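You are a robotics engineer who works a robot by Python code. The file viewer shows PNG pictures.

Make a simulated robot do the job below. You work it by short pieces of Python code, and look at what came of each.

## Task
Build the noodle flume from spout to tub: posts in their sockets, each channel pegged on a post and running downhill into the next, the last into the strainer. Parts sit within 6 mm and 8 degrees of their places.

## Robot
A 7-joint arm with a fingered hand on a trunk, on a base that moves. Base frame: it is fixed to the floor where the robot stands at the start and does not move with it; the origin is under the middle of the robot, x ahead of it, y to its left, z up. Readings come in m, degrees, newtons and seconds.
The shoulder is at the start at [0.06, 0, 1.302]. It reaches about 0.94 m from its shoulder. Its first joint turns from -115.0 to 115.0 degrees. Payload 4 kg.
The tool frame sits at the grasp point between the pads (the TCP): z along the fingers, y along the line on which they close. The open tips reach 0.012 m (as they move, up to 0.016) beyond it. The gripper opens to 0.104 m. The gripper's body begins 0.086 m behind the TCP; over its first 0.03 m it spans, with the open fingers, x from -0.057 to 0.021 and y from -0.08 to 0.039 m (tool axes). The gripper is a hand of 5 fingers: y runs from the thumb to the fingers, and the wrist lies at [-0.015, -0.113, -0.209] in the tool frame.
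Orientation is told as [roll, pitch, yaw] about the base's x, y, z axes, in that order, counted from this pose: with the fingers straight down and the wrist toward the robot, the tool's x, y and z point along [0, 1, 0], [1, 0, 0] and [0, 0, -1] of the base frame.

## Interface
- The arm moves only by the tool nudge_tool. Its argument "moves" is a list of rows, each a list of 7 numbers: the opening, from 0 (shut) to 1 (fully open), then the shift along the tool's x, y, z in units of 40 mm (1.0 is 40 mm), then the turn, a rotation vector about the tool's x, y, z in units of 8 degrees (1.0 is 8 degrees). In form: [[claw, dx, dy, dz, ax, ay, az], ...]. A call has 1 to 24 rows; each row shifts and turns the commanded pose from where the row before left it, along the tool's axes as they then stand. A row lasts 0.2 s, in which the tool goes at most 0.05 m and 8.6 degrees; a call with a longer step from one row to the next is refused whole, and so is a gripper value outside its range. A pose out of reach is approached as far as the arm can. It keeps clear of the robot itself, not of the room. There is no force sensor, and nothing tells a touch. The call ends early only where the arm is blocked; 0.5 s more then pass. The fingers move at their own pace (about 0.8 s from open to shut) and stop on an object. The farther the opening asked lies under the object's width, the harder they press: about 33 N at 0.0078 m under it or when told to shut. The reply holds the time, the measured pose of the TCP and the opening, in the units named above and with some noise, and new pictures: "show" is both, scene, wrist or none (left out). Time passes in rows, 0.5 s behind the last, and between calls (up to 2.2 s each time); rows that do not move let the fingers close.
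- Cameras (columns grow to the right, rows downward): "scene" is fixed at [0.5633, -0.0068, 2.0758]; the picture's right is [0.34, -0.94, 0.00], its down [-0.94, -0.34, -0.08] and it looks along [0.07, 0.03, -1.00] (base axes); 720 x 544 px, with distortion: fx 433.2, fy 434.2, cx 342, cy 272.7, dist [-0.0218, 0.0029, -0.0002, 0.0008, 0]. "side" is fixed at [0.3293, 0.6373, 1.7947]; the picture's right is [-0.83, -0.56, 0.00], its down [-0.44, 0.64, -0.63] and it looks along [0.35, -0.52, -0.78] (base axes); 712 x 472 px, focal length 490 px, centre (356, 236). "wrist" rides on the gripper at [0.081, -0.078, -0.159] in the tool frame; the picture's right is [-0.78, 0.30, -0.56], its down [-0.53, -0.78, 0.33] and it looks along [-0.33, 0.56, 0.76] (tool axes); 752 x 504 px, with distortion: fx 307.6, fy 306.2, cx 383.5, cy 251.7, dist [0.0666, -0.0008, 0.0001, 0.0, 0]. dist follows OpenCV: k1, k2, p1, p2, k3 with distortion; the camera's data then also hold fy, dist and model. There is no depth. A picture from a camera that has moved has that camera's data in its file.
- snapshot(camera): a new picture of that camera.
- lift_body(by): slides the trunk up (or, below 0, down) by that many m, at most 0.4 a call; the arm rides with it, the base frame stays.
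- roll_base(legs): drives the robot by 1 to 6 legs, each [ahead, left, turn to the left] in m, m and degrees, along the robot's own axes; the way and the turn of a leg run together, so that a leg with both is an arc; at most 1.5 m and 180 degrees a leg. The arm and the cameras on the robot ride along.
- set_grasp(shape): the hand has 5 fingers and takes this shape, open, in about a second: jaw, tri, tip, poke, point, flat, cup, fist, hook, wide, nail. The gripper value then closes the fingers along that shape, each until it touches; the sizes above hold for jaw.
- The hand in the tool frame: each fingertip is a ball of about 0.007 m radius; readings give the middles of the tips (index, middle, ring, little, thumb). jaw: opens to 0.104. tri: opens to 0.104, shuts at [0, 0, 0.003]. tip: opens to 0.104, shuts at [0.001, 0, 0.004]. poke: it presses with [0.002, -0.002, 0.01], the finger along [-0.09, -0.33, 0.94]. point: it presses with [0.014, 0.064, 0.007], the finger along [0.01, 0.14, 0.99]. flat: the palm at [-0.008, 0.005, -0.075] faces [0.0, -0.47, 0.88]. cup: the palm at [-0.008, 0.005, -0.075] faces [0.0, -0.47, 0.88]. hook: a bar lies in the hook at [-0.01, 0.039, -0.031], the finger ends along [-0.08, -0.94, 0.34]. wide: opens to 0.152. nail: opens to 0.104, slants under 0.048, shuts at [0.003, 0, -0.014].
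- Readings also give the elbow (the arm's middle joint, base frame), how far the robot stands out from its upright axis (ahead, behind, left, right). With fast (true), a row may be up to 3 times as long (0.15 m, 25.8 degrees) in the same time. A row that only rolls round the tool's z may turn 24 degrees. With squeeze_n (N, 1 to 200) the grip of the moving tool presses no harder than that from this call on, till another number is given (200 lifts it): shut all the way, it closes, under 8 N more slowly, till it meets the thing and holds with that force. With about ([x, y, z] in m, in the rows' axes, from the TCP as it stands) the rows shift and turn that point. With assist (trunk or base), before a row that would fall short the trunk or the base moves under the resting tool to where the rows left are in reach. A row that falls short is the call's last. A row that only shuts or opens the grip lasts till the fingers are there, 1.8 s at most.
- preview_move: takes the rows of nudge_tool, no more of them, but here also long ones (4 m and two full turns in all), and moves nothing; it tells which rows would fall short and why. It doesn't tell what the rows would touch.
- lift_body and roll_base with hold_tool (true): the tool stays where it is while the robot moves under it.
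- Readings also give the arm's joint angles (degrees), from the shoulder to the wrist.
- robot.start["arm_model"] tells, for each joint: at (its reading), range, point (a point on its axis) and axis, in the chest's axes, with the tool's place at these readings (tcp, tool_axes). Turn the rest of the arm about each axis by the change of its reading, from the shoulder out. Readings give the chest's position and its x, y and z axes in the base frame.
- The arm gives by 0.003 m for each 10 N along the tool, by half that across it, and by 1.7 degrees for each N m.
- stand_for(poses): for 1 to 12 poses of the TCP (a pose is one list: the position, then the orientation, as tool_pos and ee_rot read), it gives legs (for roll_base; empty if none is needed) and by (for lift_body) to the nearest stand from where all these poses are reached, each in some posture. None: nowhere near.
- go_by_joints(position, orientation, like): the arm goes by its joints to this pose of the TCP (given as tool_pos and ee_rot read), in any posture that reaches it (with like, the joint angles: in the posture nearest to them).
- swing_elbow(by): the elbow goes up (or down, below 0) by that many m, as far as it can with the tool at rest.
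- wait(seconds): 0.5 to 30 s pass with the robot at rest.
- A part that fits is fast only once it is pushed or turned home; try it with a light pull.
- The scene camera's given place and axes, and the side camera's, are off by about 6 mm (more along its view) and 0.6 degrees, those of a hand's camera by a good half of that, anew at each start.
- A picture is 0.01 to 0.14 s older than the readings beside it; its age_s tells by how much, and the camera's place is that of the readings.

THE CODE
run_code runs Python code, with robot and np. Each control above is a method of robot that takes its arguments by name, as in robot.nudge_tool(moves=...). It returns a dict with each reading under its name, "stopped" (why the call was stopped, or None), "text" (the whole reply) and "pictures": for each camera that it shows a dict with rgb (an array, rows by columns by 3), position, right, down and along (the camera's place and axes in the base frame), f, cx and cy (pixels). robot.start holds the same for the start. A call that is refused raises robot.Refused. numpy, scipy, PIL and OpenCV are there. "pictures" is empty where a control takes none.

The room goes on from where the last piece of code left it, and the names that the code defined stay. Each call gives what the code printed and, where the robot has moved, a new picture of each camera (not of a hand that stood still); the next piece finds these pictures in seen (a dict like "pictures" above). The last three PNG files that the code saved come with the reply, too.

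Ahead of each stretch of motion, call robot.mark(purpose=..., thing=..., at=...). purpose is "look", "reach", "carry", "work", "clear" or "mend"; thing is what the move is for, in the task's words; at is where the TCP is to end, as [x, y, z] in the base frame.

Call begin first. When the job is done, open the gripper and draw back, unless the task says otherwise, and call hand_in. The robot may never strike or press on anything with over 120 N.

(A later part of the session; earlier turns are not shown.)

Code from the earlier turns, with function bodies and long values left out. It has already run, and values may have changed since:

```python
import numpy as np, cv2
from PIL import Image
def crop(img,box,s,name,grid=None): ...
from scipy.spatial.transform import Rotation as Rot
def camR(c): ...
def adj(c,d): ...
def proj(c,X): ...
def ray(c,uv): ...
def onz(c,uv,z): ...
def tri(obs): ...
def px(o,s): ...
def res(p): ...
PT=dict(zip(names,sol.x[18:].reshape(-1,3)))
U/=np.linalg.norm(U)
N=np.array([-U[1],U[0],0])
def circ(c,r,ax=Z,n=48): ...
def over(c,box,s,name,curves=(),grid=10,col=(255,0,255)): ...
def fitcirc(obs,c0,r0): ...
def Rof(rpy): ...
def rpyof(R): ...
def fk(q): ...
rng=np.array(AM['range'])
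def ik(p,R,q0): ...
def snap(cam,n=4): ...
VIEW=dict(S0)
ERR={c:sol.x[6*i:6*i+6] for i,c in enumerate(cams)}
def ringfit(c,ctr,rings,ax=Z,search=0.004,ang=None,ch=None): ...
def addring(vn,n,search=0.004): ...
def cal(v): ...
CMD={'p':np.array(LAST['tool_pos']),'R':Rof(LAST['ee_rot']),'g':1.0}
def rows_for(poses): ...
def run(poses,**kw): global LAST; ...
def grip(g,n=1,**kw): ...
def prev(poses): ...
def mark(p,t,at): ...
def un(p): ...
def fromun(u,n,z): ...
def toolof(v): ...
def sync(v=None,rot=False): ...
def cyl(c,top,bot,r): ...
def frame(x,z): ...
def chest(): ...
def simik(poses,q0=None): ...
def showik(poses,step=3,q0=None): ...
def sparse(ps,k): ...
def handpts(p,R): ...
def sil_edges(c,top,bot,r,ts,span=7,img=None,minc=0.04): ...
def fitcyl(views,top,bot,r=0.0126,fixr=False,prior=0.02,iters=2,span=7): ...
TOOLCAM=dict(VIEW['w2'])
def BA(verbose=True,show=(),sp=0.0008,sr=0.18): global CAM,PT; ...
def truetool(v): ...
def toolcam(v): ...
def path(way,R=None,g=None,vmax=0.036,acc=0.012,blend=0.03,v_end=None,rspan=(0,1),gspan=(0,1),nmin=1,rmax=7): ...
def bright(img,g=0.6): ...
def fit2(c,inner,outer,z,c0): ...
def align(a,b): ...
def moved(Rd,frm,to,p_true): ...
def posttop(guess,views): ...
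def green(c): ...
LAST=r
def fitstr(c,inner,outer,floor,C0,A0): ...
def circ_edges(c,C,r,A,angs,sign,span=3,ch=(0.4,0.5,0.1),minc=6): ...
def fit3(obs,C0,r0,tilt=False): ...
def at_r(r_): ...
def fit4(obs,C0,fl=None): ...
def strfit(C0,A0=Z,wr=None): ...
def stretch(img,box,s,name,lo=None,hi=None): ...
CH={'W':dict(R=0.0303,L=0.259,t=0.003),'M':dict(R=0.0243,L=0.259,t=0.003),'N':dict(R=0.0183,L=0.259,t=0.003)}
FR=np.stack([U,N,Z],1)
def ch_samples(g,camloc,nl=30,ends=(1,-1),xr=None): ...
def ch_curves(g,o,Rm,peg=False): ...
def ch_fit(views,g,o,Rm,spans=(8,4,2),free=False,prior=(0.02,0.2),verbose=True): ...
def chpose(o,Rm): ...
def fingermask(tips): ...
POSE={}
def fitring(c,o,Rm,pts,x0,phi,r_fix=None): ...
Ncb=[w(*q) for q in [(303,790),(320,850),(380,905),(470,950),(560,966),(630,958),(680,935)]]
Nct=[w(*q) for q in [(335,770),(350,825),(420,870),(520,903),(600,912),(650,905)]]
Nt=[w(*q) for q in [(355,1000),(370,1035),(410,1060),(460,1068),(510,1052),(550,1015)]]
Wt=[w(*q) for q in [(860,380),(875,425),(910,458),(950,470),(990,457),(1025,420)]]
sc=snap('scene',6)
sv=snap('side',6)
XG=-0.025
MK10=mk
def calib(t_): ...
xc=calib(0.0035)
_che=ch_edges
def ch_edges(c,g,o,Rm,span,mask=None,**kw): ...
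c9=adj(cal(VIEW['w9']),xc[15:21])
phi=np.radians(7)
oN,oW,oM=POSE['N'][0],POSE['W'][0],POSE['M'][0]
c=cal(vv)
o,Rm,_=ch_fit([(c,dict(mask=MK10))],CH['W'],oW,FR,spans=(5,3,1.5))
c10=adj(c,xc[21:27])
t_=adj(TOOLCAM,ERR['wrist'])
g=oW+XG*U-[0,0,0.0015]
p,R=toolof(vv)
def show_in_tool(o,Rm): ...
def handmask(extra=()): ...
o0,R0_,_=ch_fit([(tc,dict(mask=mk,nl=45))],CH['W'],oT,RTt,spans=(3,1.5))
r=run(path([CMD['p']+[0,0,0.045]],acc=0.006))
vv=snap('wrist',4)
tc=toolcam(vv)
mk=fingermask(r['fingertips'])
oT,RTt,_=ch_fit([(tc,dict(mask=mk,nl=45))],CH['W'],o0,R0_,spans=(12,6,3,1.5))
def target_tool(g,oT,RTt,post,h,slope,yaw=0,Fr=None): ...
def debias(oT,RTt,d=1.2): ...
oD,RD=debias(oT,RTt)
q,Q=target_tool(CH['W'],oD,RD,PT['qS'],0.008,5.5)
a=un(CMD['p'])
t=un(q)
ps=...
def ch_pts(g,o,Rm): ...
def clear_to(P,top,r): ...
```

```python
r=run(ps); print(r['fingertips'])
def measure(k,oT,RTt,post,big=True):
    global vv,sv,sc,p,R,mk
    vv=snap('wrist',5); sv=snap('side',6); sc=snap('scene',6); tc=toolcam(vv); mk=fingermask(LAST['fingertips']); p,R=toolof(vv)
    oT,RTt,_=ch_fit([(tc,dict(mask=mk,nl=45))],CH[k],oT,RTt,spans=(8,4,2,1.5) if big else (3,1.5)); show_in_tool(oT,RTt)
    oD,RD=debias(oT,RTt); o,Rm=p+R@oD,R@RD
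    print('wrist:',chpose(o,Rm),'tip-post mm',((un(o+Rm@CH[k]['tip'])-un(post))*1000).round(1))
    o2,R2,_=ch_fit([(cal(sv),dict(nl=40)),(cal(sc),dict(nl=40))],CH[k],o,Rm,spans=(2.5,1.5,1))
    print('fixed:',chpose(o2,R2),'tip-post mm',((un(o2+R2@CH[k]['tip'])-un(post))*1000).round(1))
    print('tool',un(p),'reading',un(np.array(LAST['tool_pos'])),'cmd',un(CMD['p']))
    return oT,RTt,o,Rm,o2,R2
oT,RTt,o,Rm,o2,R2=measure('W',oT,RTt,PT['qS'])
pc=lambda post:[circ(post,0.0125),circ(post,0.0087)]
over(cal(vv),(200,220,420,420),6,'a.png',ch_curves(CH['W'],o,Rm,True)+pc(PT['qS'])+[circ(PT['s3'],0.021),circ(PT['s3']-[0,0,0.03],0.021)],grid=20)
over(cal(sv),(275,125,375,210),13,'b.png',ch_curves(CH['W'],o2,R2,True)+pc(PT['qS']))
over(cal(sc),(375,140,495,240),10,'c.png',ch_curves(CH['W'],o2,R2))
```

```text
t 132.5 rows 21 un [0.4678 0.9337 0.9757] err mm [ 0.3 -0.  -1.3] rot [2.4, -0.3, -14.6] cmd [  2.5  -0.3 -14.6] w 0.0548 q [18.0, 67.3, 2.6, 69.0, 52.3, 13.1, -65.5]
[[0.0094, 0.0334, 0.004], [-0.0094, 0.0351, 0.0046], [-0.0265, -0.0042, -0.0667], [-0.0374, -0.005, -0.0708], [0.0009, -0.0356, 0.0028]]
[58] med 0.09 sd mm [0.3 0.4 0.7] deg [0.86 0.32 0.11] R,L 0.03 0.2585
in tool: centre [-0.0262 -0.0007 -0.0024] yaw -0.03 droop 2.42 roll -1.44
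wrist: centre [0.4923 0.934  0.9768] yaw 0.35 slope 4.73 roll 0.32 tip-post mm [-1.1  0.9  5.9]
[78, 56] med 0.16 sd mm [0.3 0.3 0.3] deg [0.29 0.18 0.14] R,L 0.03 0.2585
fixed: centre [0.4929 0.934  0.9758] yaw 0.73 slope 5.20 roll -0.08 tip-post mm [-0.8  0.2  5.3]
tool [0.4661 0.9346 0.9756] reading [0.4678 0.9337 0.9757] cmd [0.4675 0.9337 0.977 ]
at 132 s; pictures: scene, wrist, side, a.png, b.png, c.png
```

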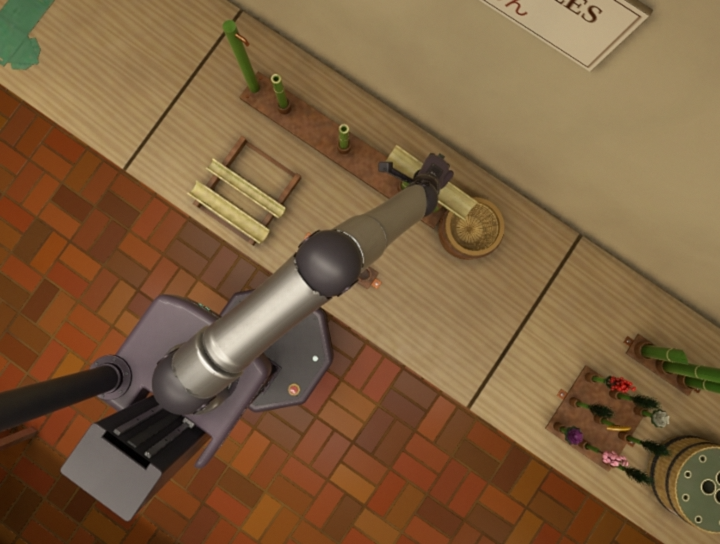

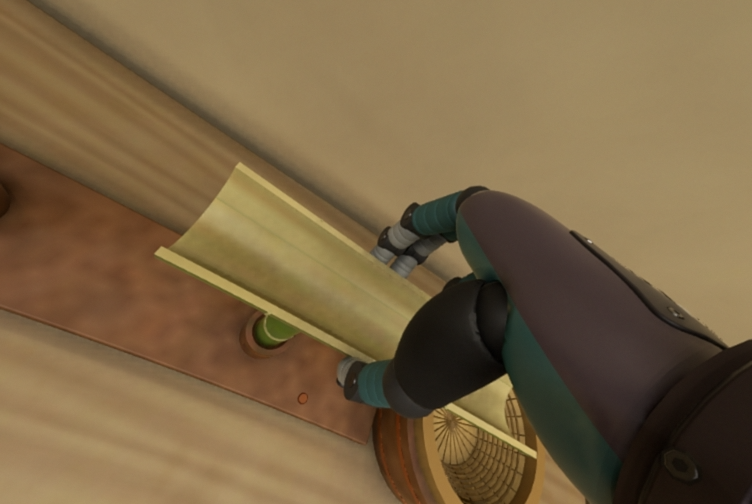

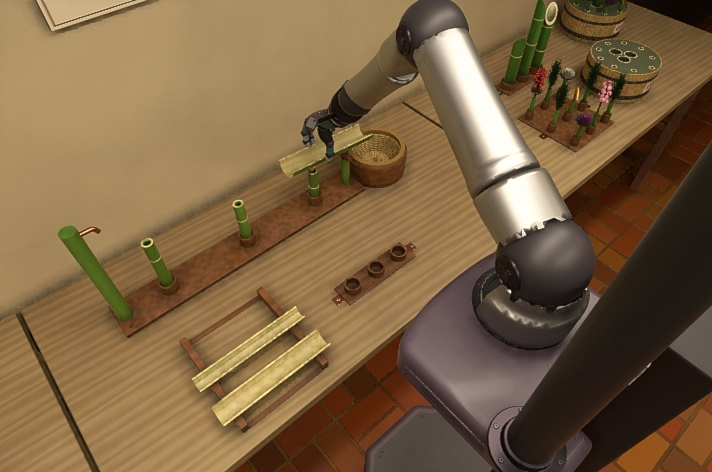

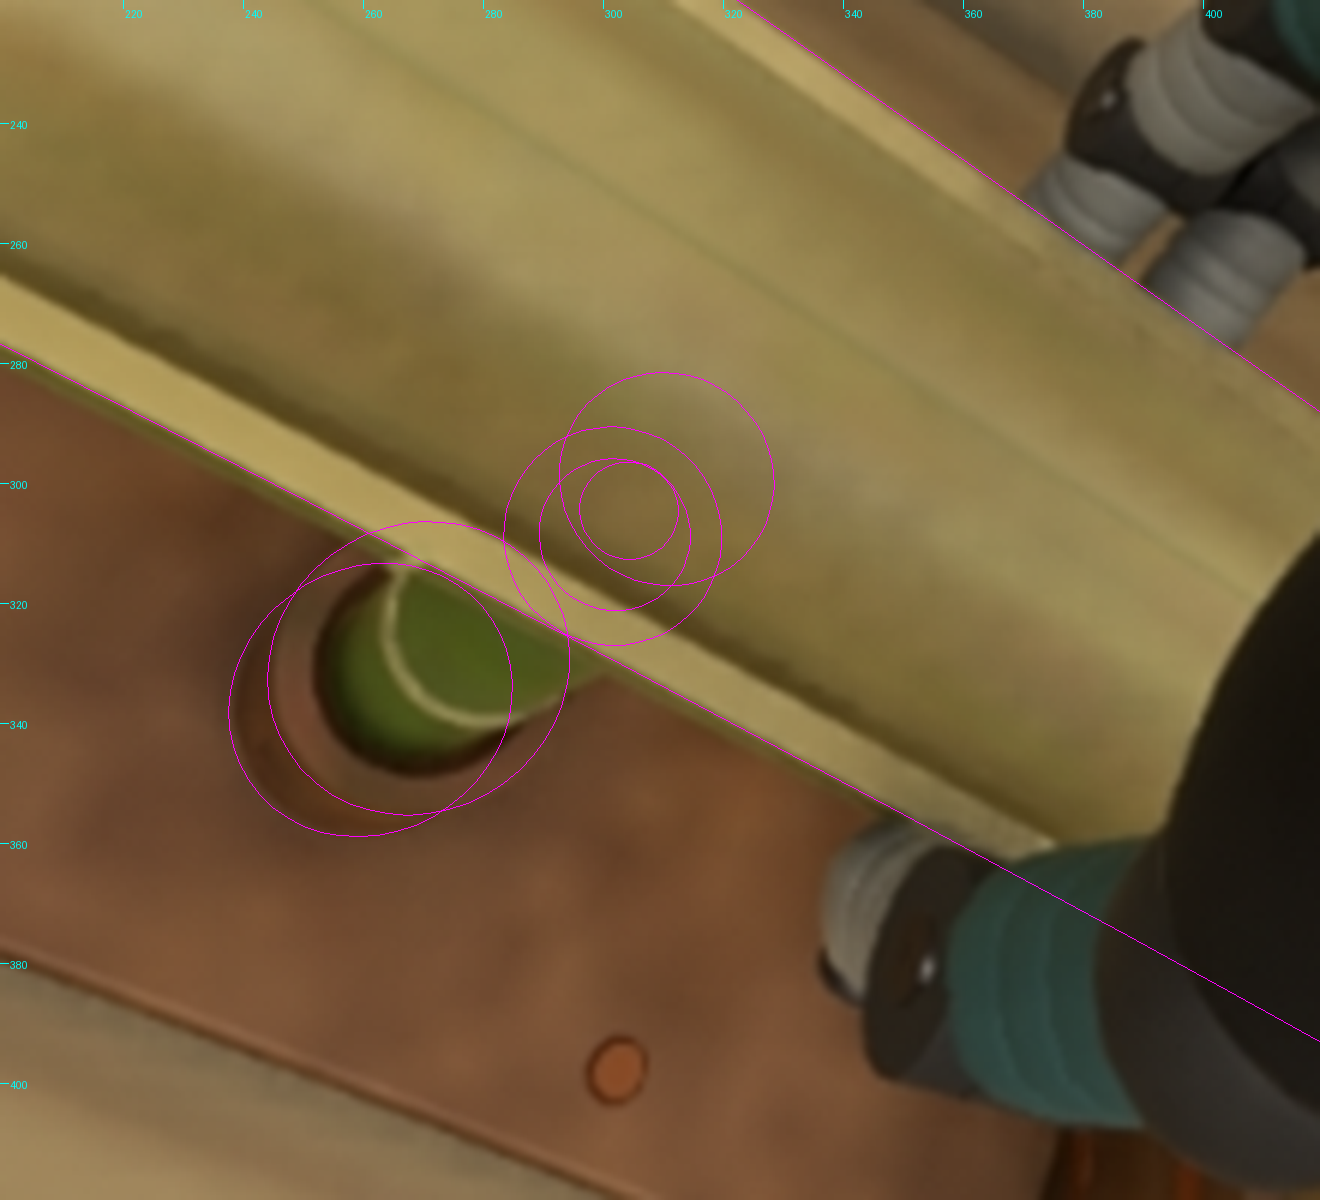

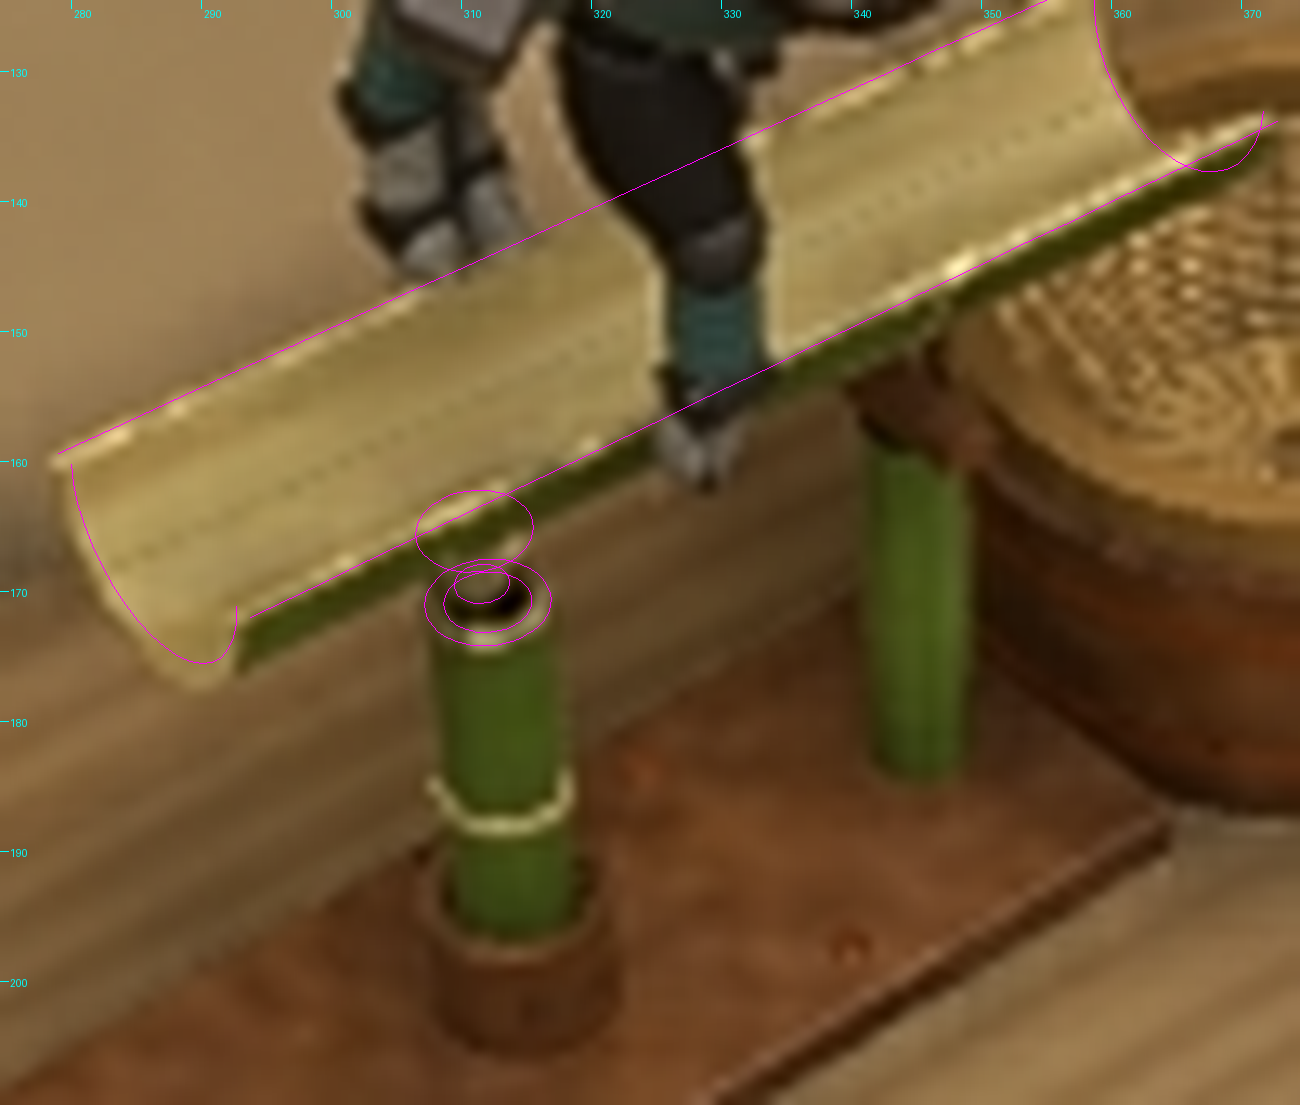

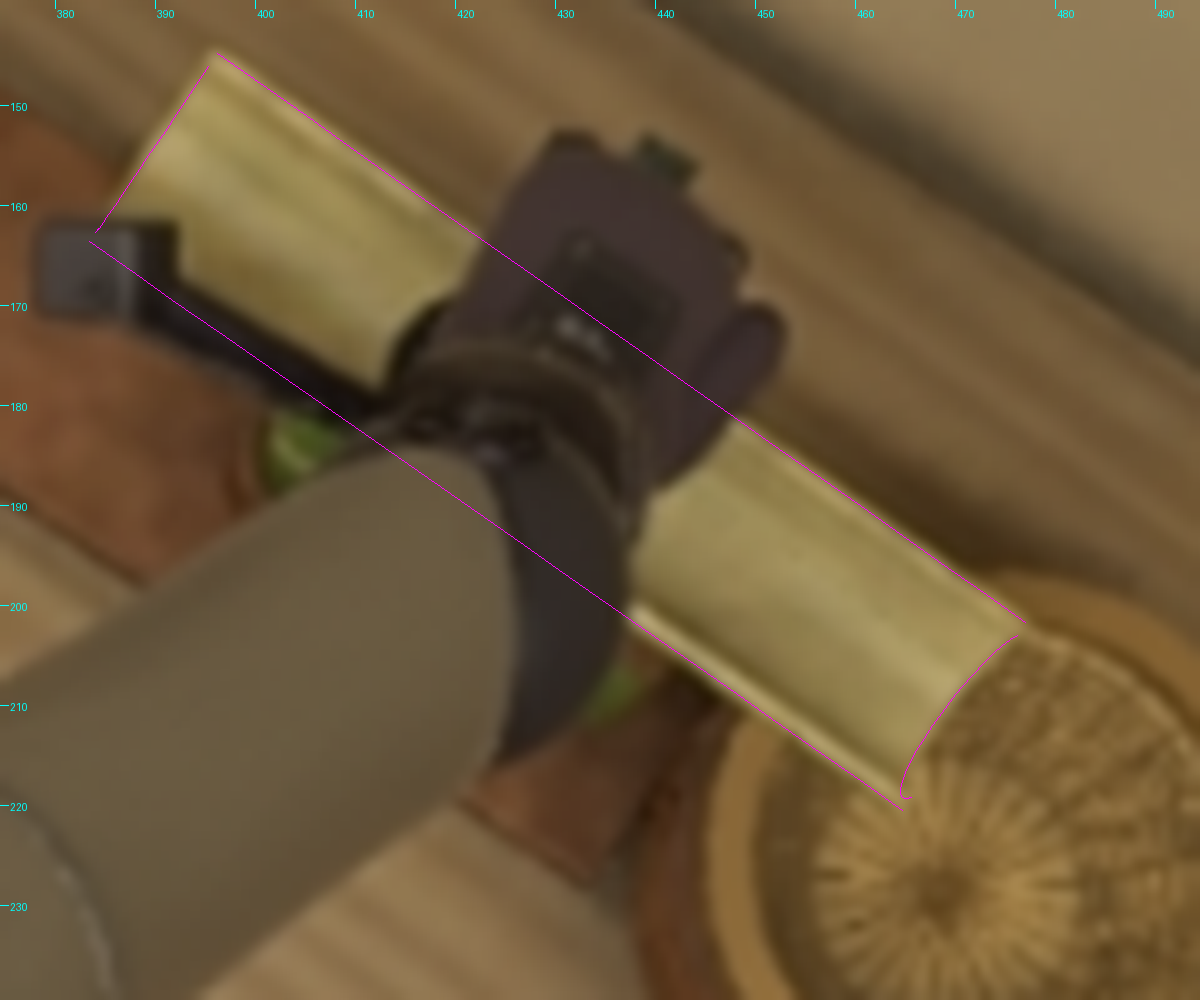

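```python
def insert(k,post,o,Rm,o2,R2,slope,yaw=0,extra=0.0003,depth=0.0143):
    tip=(o+Rm@CH[k]['tip']+o2+R2@CH[k]['tip'])/2
    Ravg=Rm@Rot.from_rotvec(0.6*Rot.from_matrix(Rm.T@R2).as_rotvec()).as_matrix()
    Rd=FR@Rot.from_euler('ZYX',[yaw,slope,0],degrees=True).as_matrix()@Ravg.T
    h=max(0.002,(tip[2]-post[2])*0.55)
    q,Q=moved(Rd,tip,post+[0,0,h],p); D=h+depth+extra; n=int(np.ceil(D/0.0042))
    f=np.r_[np.ones(n-1),0.55]; f=np.cumsum(f)/f.sum()
    return [(q,Q,CMD['g'])]+[(q-[0,0,D*x],Q,CMD['g']) for x in f]
ps=insert('W',PT['qS'],o,Rm,o2,R2,5.6)
mark('work','wide channel',ps[-1][0])
r=run(ps); print(r['fingertips'])
oT,RTt,o,Rm,o2,R2=measure('W',oT,RTt,PT['qS'])
over(cal(sv),(275,125,385,210),12,'b.png',ch_curves(CH['W'],o2,R2,True)+pc(PT['qS']))
crop(bright(sv['rgb'],0.7),(285,140,365,205),16,'c.png')
```

```text
t 134.1 rows 6 un [0.4677 0.9323 0.9553] err mm [-1.3 -0.6 -1.2] rot [3.0, -0.1, -15.1] cmd [  3.1  -0.3 -15.1] w 0.0548 q [18.9, 69.9, 3.7, 67.6, 52.3, 12.4, -66.0]
[[0.0094, 0.0334, 0.004], [-0.0094, 0.0351, 0.0046], [-0.0265, -0.0042, -0.0667], [-0.0374, -0.005, -0.0708], [0.0009, -0.0356, 0.0028]]
[58] med 0.14 sd mm [0.3 0.4 0.7] deg [0.95 0.36 0.13] R,L 0.03 0.2585
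in tool: centre [-0.0255 -0.0013 -0.0017] yaw -1.35 droop 3.84 roll -1.10
wrist: centre [0.4932 0.9323 0.9565] yaw -1.60 slope 6.75 roll 0.17 tip-post mm [ -1.7   1.1 -12.5]
[82, 56] med 0.19 sd mm [0.3 0.3 0.3] deg [0.3  0.18 0.14] R,L 0.03 0.2585
fixed: centre [0.4934 0.932  0.9556] yaw -1.30 slope 7.14 roll -0.20 tip-post mm [ -1.8   0.2 -13. ]
tool [0.4677 0.9337 0.9561] reading [0.4677 0.9323 0.9553] cmd [0.4689 0.9329 0.9565]
at 134 s; pictures: scene, wrist, side, b.png, c.png
```

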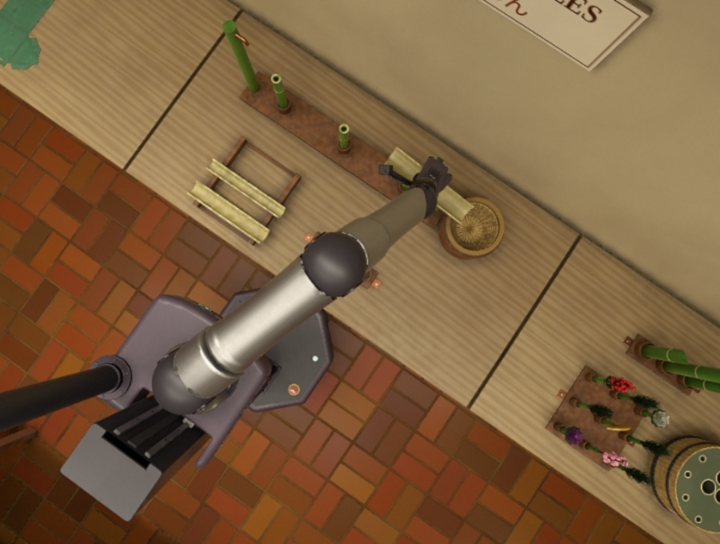

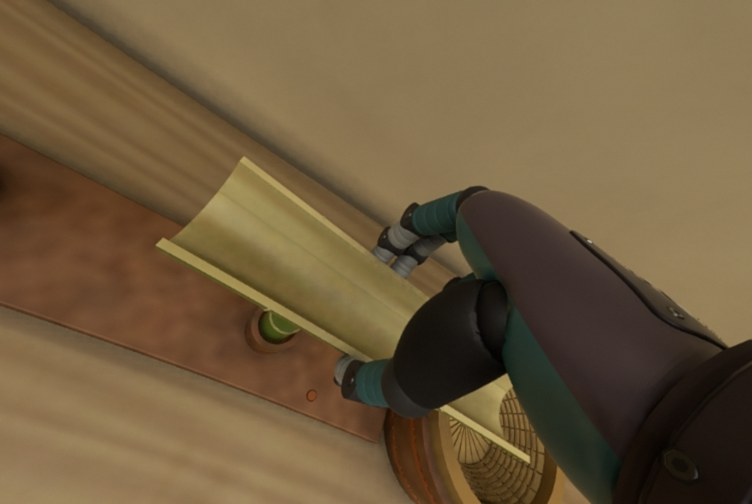

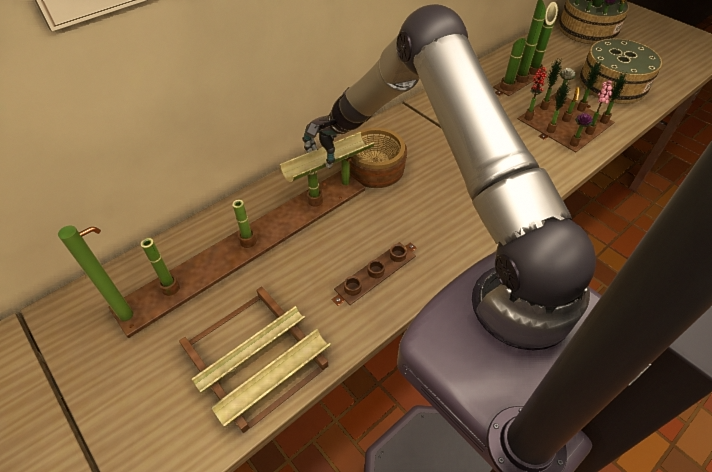

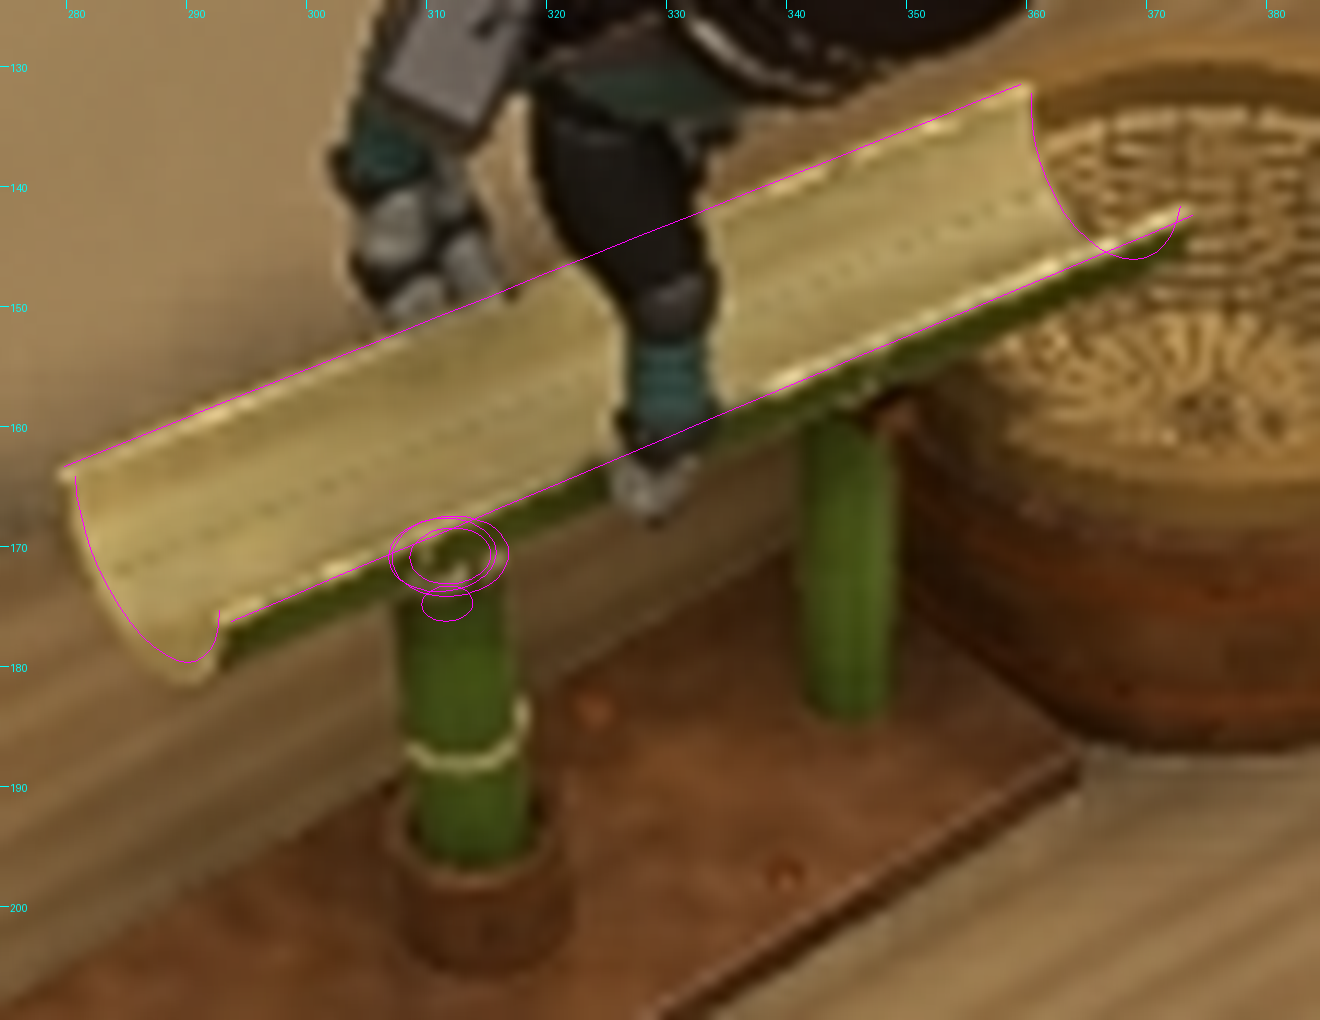

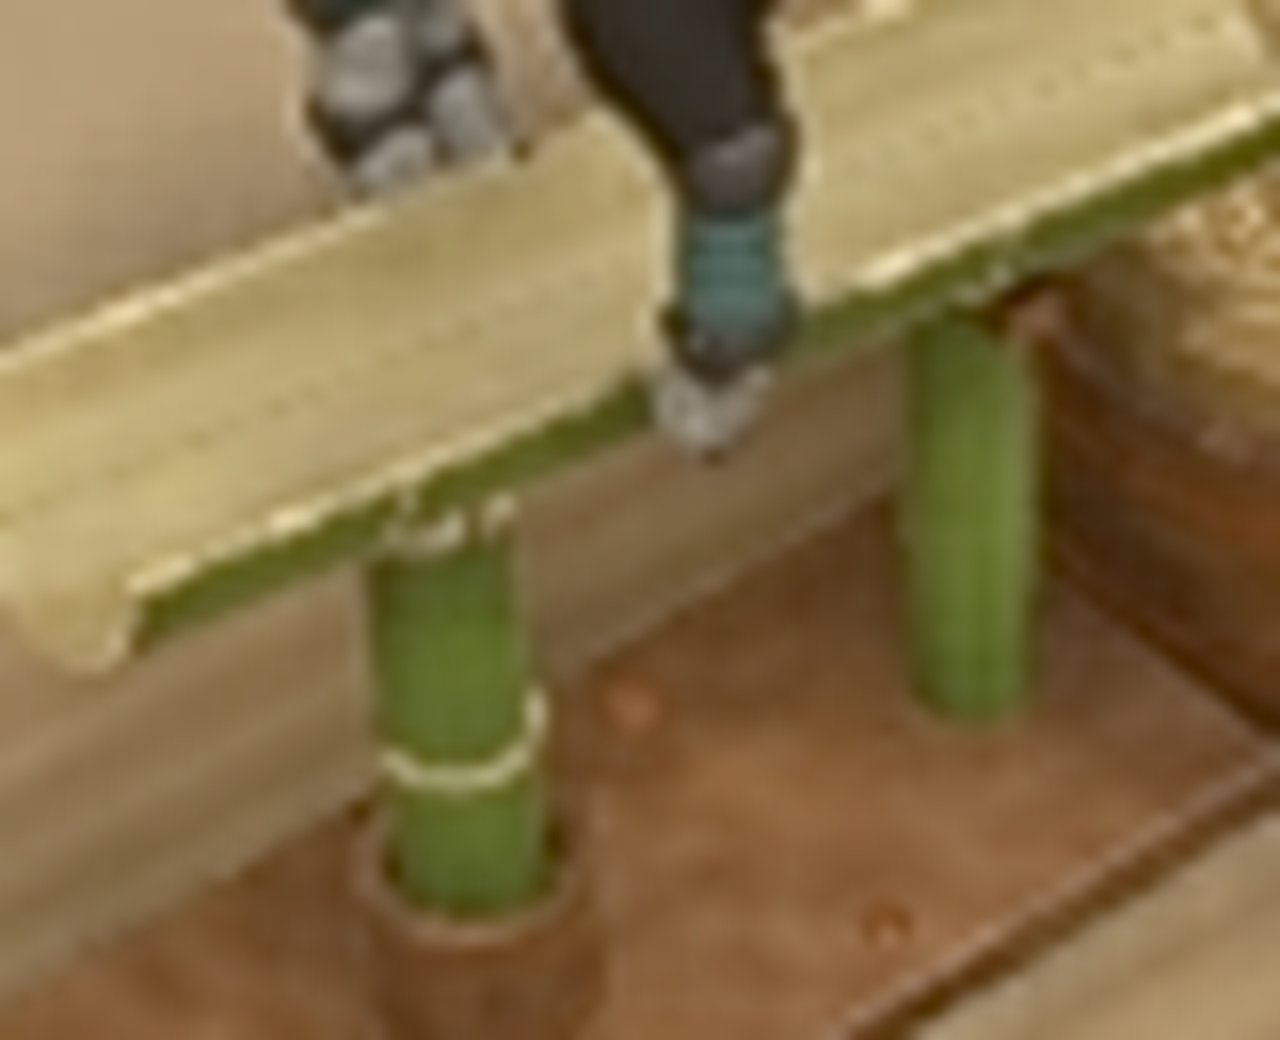

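```python
def turn_about(pt,deg,shift=np.zeros(3)):
    Rd=Rot.from_euler('z',deg,degrees=True).as_matrix(); return moved(Rd,pt,pt+shift,p)
q,Q=turn_about(PT['qS'],1.2,0.0005*N)
run([(q,Q,0.0)])
oT,RTt,o,Rm,o2,R2=measure('W',oT,RTt,PT['qS'],False)
```

```text
t 135.0 rows 1 un [0.4678 0.9326 0.9558] err mm [-1.1 -1.4 -0.7] rot [3.0, 0.1, -14.2] cmd [  3.1  -0.3 -13.9] w 0.0546 q [18.9, 70.1, 3.6, 66.9, 51.8, 13.5, -66.2]
[59] med 0.12 sd mm [0.3 0.4 0.7] deg [0.97 0.36 0.13] R,L 0.03 0.2585
in tool: centre [-0.0257 -0.001  -0.0018] yaw -0.89 droop 3.62 roll -0.94
wrist: centre [0.4931 0.9334 0.9563] yaw -0.20 slope 6.65 roll 0.24 tip-post mm [ -1.7   0.8 -12.7]
[79, 59] med 0.17 sd mm [0.3 0.3 0.3] deg [0.29 0.18 0.14] R,L 0.03 0.2585
fixed: centre [0.4938 0.9339 0.9557] yaw 0.23 slope 7.02 roll -0.23 tip-post mm [ -1.4   0.5 -13. ]
tool [0.4674 0.9341 0.9559] reading [0.4678 0.9326 0.9558] cmd [0.4689 0.934  0.9565]
at 135 s; pictures: scene, wrist, side
```

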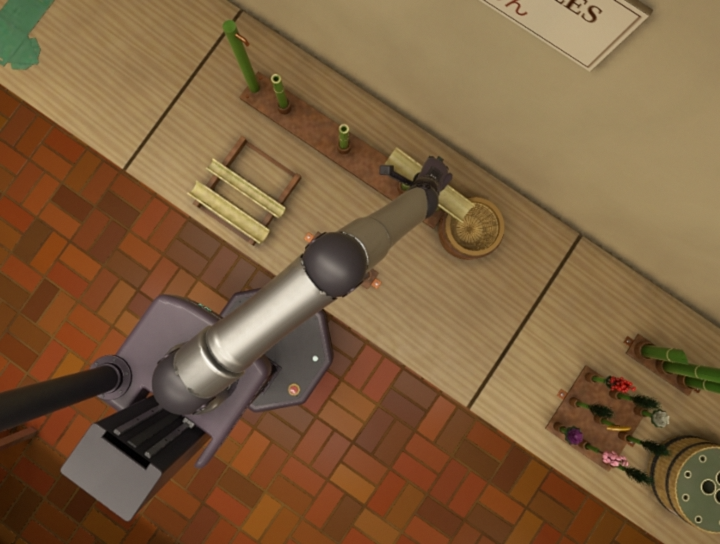

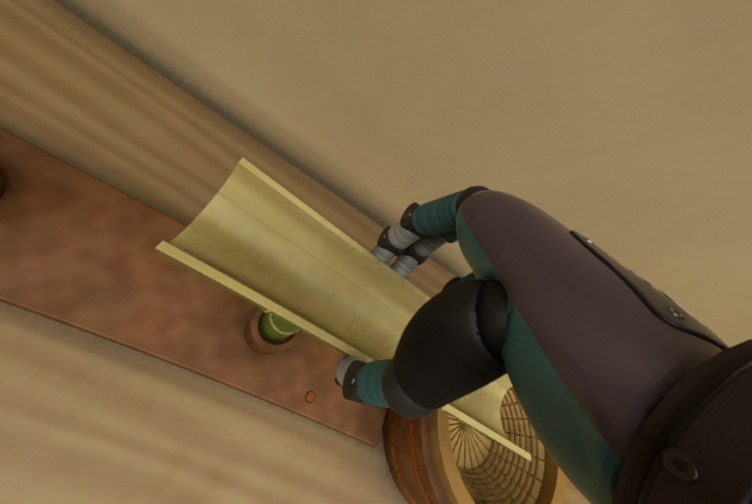

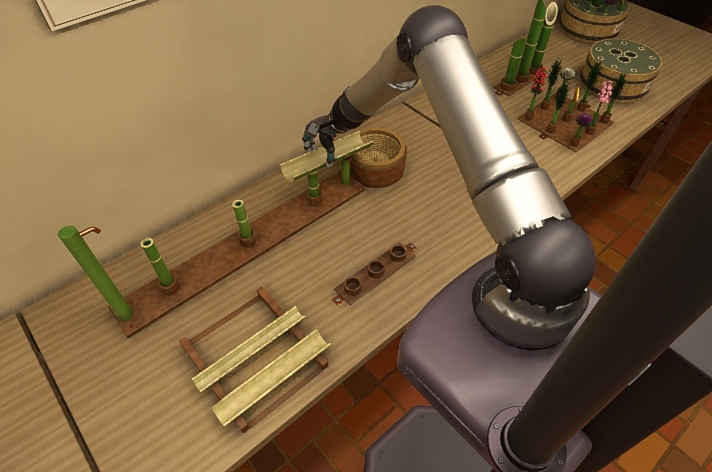

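```python
import inspect
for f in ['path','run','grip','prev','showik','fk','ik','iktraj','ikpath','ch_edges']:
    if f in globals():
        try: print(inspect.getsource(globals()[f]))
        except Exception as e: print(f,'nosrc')
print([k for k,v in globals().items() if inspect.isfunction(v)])
sv=snap('side',6); sc=snap('scene',6)
Image.fromarray(sv['rgb']).resize((1424,944),Image.LANCZOS).save('a.png'); Image.fromarray(sc['rgb']).resize((1440,1088),Image.LANCZOS).save('b.png')
```

```text
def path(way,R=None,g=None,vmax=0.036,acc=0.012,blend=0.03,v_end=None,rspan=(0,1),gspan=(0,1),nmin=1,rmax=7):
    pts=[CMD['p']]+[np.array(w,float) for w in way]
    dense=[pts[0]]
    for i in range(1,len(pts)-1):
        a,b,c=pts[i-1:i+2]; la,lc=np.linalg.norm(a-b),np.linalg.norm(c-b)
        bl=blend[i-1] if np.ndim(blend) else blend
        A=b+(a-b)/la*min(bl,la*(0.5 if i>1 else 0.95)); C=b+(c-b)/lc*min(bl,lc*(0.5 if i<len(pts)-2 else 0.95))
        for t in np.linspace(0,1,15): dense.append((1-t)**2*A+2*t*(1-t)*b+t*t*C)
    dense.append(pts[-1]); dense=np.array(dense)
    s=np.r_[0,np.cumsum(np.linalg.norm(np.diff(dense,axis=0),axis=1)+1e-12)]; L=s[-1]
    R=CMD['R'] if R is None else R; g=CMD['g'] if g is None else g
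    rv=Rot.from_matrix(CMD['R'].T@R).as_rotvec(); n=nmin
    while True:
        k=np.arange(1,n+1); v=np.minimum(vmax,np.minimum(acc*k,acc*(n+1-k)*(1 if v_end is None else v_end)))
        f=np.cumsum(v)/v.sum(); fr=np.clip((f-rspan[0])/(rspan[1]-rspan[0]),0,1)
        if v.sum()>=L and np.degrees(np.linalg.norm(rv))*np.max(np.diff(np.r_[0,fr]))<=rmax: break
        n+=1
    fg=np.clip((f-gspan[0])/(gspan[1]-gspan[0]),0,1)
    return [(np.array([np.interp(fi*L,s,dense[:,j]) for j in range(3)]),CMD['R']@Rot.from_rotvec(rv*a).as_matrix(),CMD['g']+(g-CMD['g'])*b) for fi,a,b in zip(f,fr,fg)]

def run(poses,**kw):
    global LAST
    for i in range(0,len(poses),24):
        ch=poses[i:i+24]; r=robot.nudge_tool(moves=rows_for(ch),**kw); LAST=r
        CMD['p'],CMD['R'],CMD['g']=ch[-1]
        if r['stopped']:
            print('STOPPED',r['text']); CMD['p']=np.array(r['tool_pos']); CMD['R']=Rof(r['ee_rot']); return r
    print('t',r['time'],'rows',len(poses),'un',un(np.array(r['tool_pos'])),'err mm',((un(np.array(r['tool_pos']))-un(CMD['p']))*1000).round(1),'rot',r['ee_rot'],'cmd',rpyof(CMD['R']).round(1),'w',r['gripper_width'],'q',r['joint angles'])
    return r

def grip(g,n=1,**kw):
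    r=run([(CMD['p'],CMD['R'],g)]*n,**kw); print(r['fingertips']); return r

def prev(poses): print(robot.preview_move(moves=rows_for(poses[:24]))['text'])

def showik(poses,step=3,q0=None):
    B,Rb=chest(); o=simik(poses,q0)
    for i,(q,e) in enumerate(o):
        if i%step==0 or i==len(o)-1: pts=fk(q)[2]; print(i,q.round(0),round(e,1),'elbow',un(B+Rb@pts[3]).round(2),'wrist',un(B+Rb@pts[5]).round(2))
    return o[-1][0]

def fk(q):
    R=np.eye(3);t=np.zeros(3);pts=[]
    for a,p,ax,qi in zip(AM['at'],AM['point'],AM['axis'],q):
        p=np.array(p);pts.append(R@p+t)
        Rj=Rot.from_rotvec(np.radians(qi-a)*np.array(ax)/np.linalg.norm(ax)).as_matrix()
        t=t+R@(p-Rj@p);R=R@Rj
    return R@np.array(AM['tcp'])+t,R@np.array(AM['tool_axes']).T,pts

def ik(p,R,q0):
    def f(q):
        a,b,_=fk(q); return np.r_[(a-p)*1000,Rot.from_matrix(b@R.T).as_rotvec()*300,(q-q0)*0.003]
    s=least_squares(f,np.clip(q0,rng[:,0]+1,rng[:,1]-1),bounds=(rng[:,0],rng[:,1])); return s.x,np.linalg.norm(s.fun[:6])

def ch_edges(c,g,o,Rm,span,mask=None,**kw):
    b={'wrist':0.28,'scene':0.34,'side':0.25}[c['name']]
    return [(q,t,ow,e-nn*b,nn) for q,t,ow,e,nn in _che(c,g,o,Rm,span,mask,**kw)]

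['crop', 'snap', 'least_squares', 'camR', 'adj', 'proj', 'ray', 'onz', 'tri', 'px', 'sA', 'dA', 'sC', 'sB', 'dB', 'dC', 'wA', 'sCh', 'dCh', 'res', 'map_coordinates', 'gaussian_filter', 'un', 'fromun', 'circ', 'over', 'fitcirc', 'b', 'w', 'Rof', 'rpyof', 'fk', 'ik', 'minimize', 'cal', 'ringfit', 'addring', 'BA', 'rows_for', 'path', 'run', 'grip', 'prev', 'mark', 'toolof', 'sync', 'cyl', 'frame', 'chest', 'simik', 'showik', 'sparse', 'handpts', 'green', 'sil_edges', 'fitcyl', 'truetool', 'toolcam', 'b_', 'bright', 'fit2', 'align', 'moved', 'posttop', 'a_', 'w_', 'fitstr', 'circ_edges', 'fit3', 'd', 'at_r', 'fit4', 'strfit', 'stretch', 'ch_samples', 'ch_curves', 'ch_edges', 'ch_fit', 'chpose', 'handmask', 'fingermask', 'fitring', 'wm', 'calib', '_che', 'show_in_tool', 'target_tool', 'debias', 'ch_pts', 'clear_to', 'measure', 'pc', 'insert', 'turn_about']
at 135 s; pictures: a.png, b.png
```

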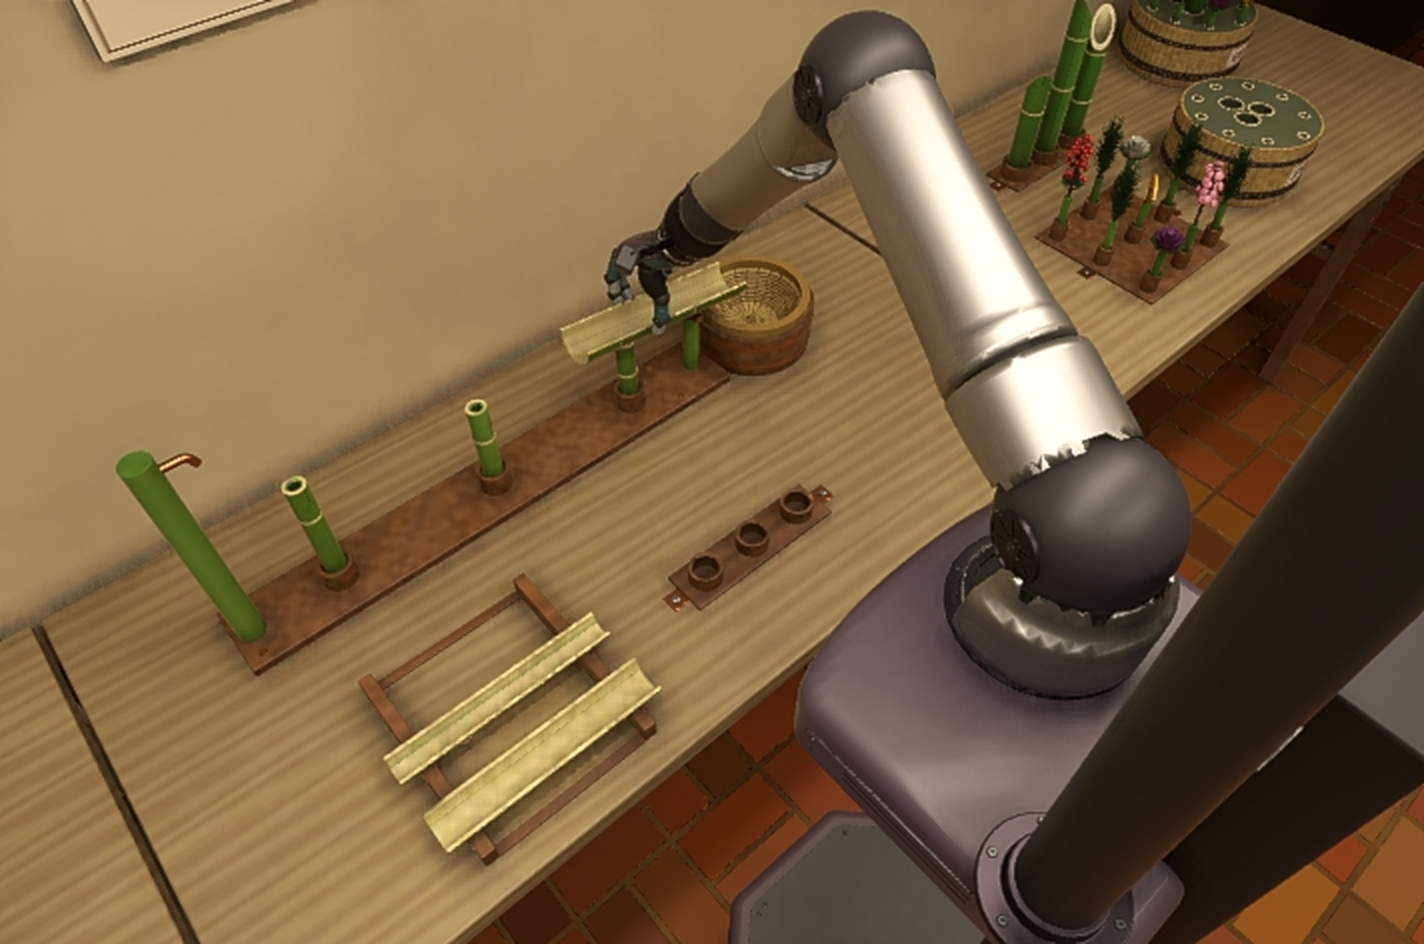

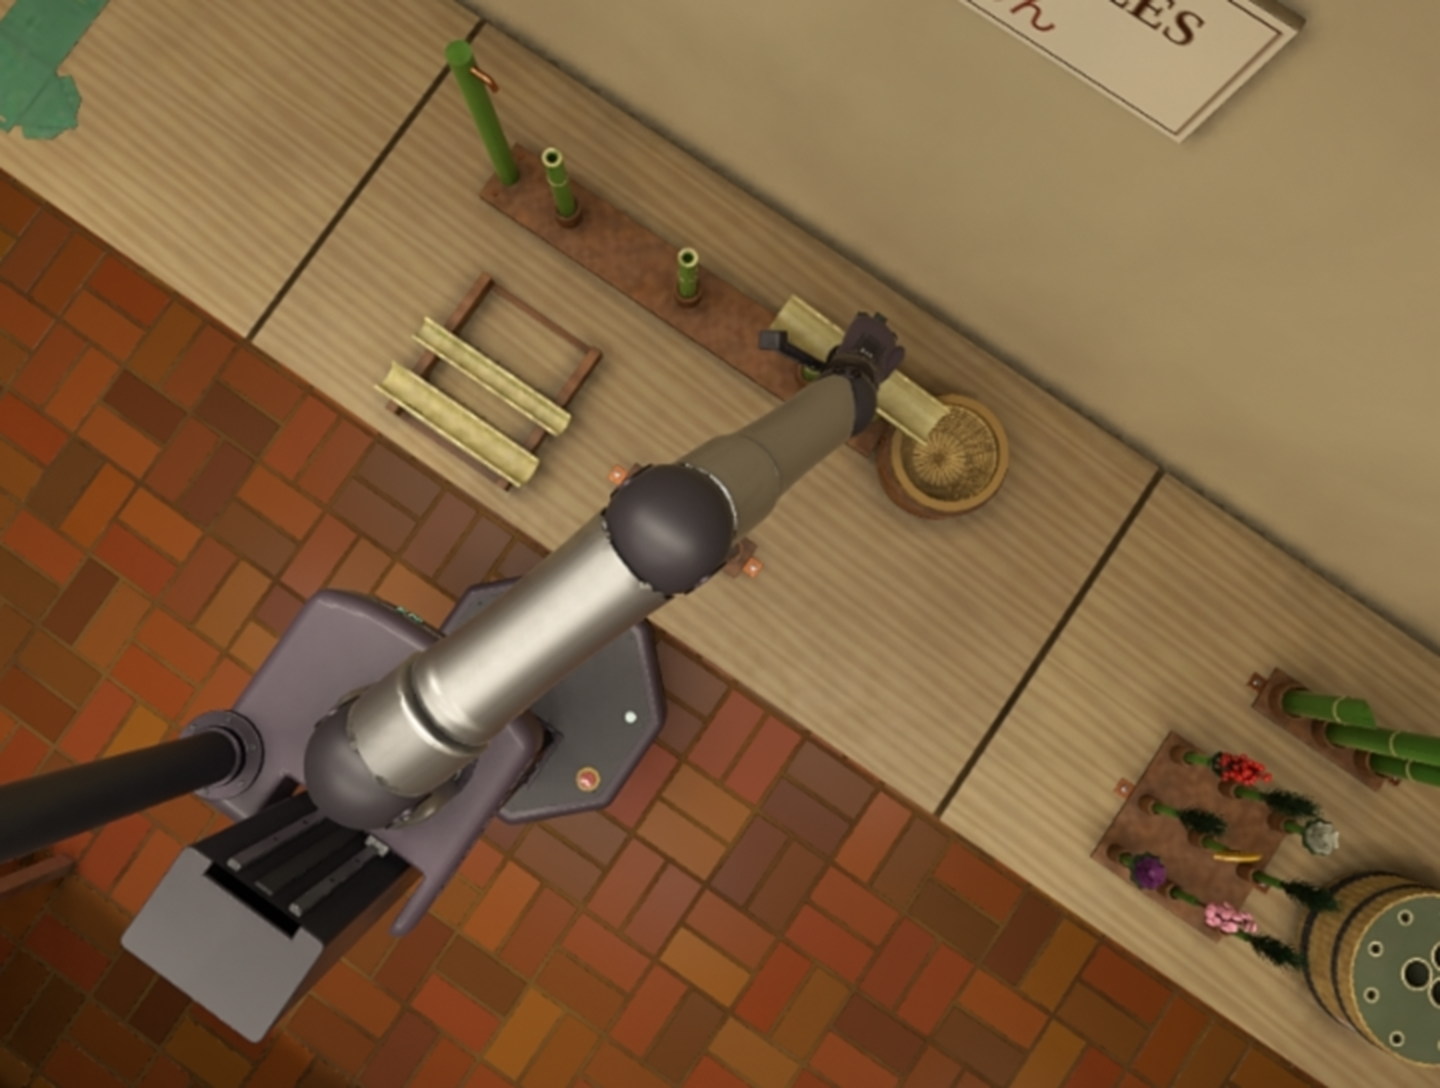

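```python
sv=snap('side',16); cs=cal(sv)
print(POSE.keys(), [type(v) for v in POSE['M']], chpose(POSE['M'][0],POSE['M'][1]), chpose(POSE['N'][0],POSE['N'][1]))
print(CH['M'],CH['N'])
RZ180=Rot.from_euler('z',180,degrees=True).as_matrix()
box=(185,295,345,435)
crop(sv['rgb'],box,8,'a.png',10)
cv=ch_curves(CH['M'],POSE['M'][0],FR@RZ180,True)[4:]+ch_curves(CH['M'],POSE['M'][0],FR,True)[4:]+ch_curves(CH['N'],POSE['N'][0],FR,True)[4:]
over(cs,box,8,'b.png',cv)
print(rng)
```

```text
dict_keys(['W', 'N', 'M']) [<class 'numpy.ndarray'>, <class 'numpy.ndarray'>, <class 'dict'>] centre [0.0576 0.576  0.8536] yaw 0.00 slope 0.00 roll 0.00 centre [0.0575 0.6612 0.8476] yaw 0.00 slope 0.00 roll 0.00
{'R': 0.024, 'L': 0.2585, 't': 0.0042, 'collar': array([-0.0538,  0.    , -0.03  ]), 'tip': array([-0.052 ,  0.    , -0.0442]), 'ax': array([-0.1219,  0.    ,  0.9925])} {'R': 0.018, 'L': 0.2585, 't': 0.0042, 'collar': array([-0.0538,  0.    , -0.024 ]), 'tip': array([-0.052 ,  0.    , -0.0382]), 'ax': array([-0.1219,  0.    ,  0.9925])}
[[-112.  112.]
 [ -18.  155.]
 [-147.  147.]
 [   2.  152.]
 [-164.  164.]
 [-115.  115.]
 [-172.  172.]]
at 135 s; pictures: a.png, b.png
```

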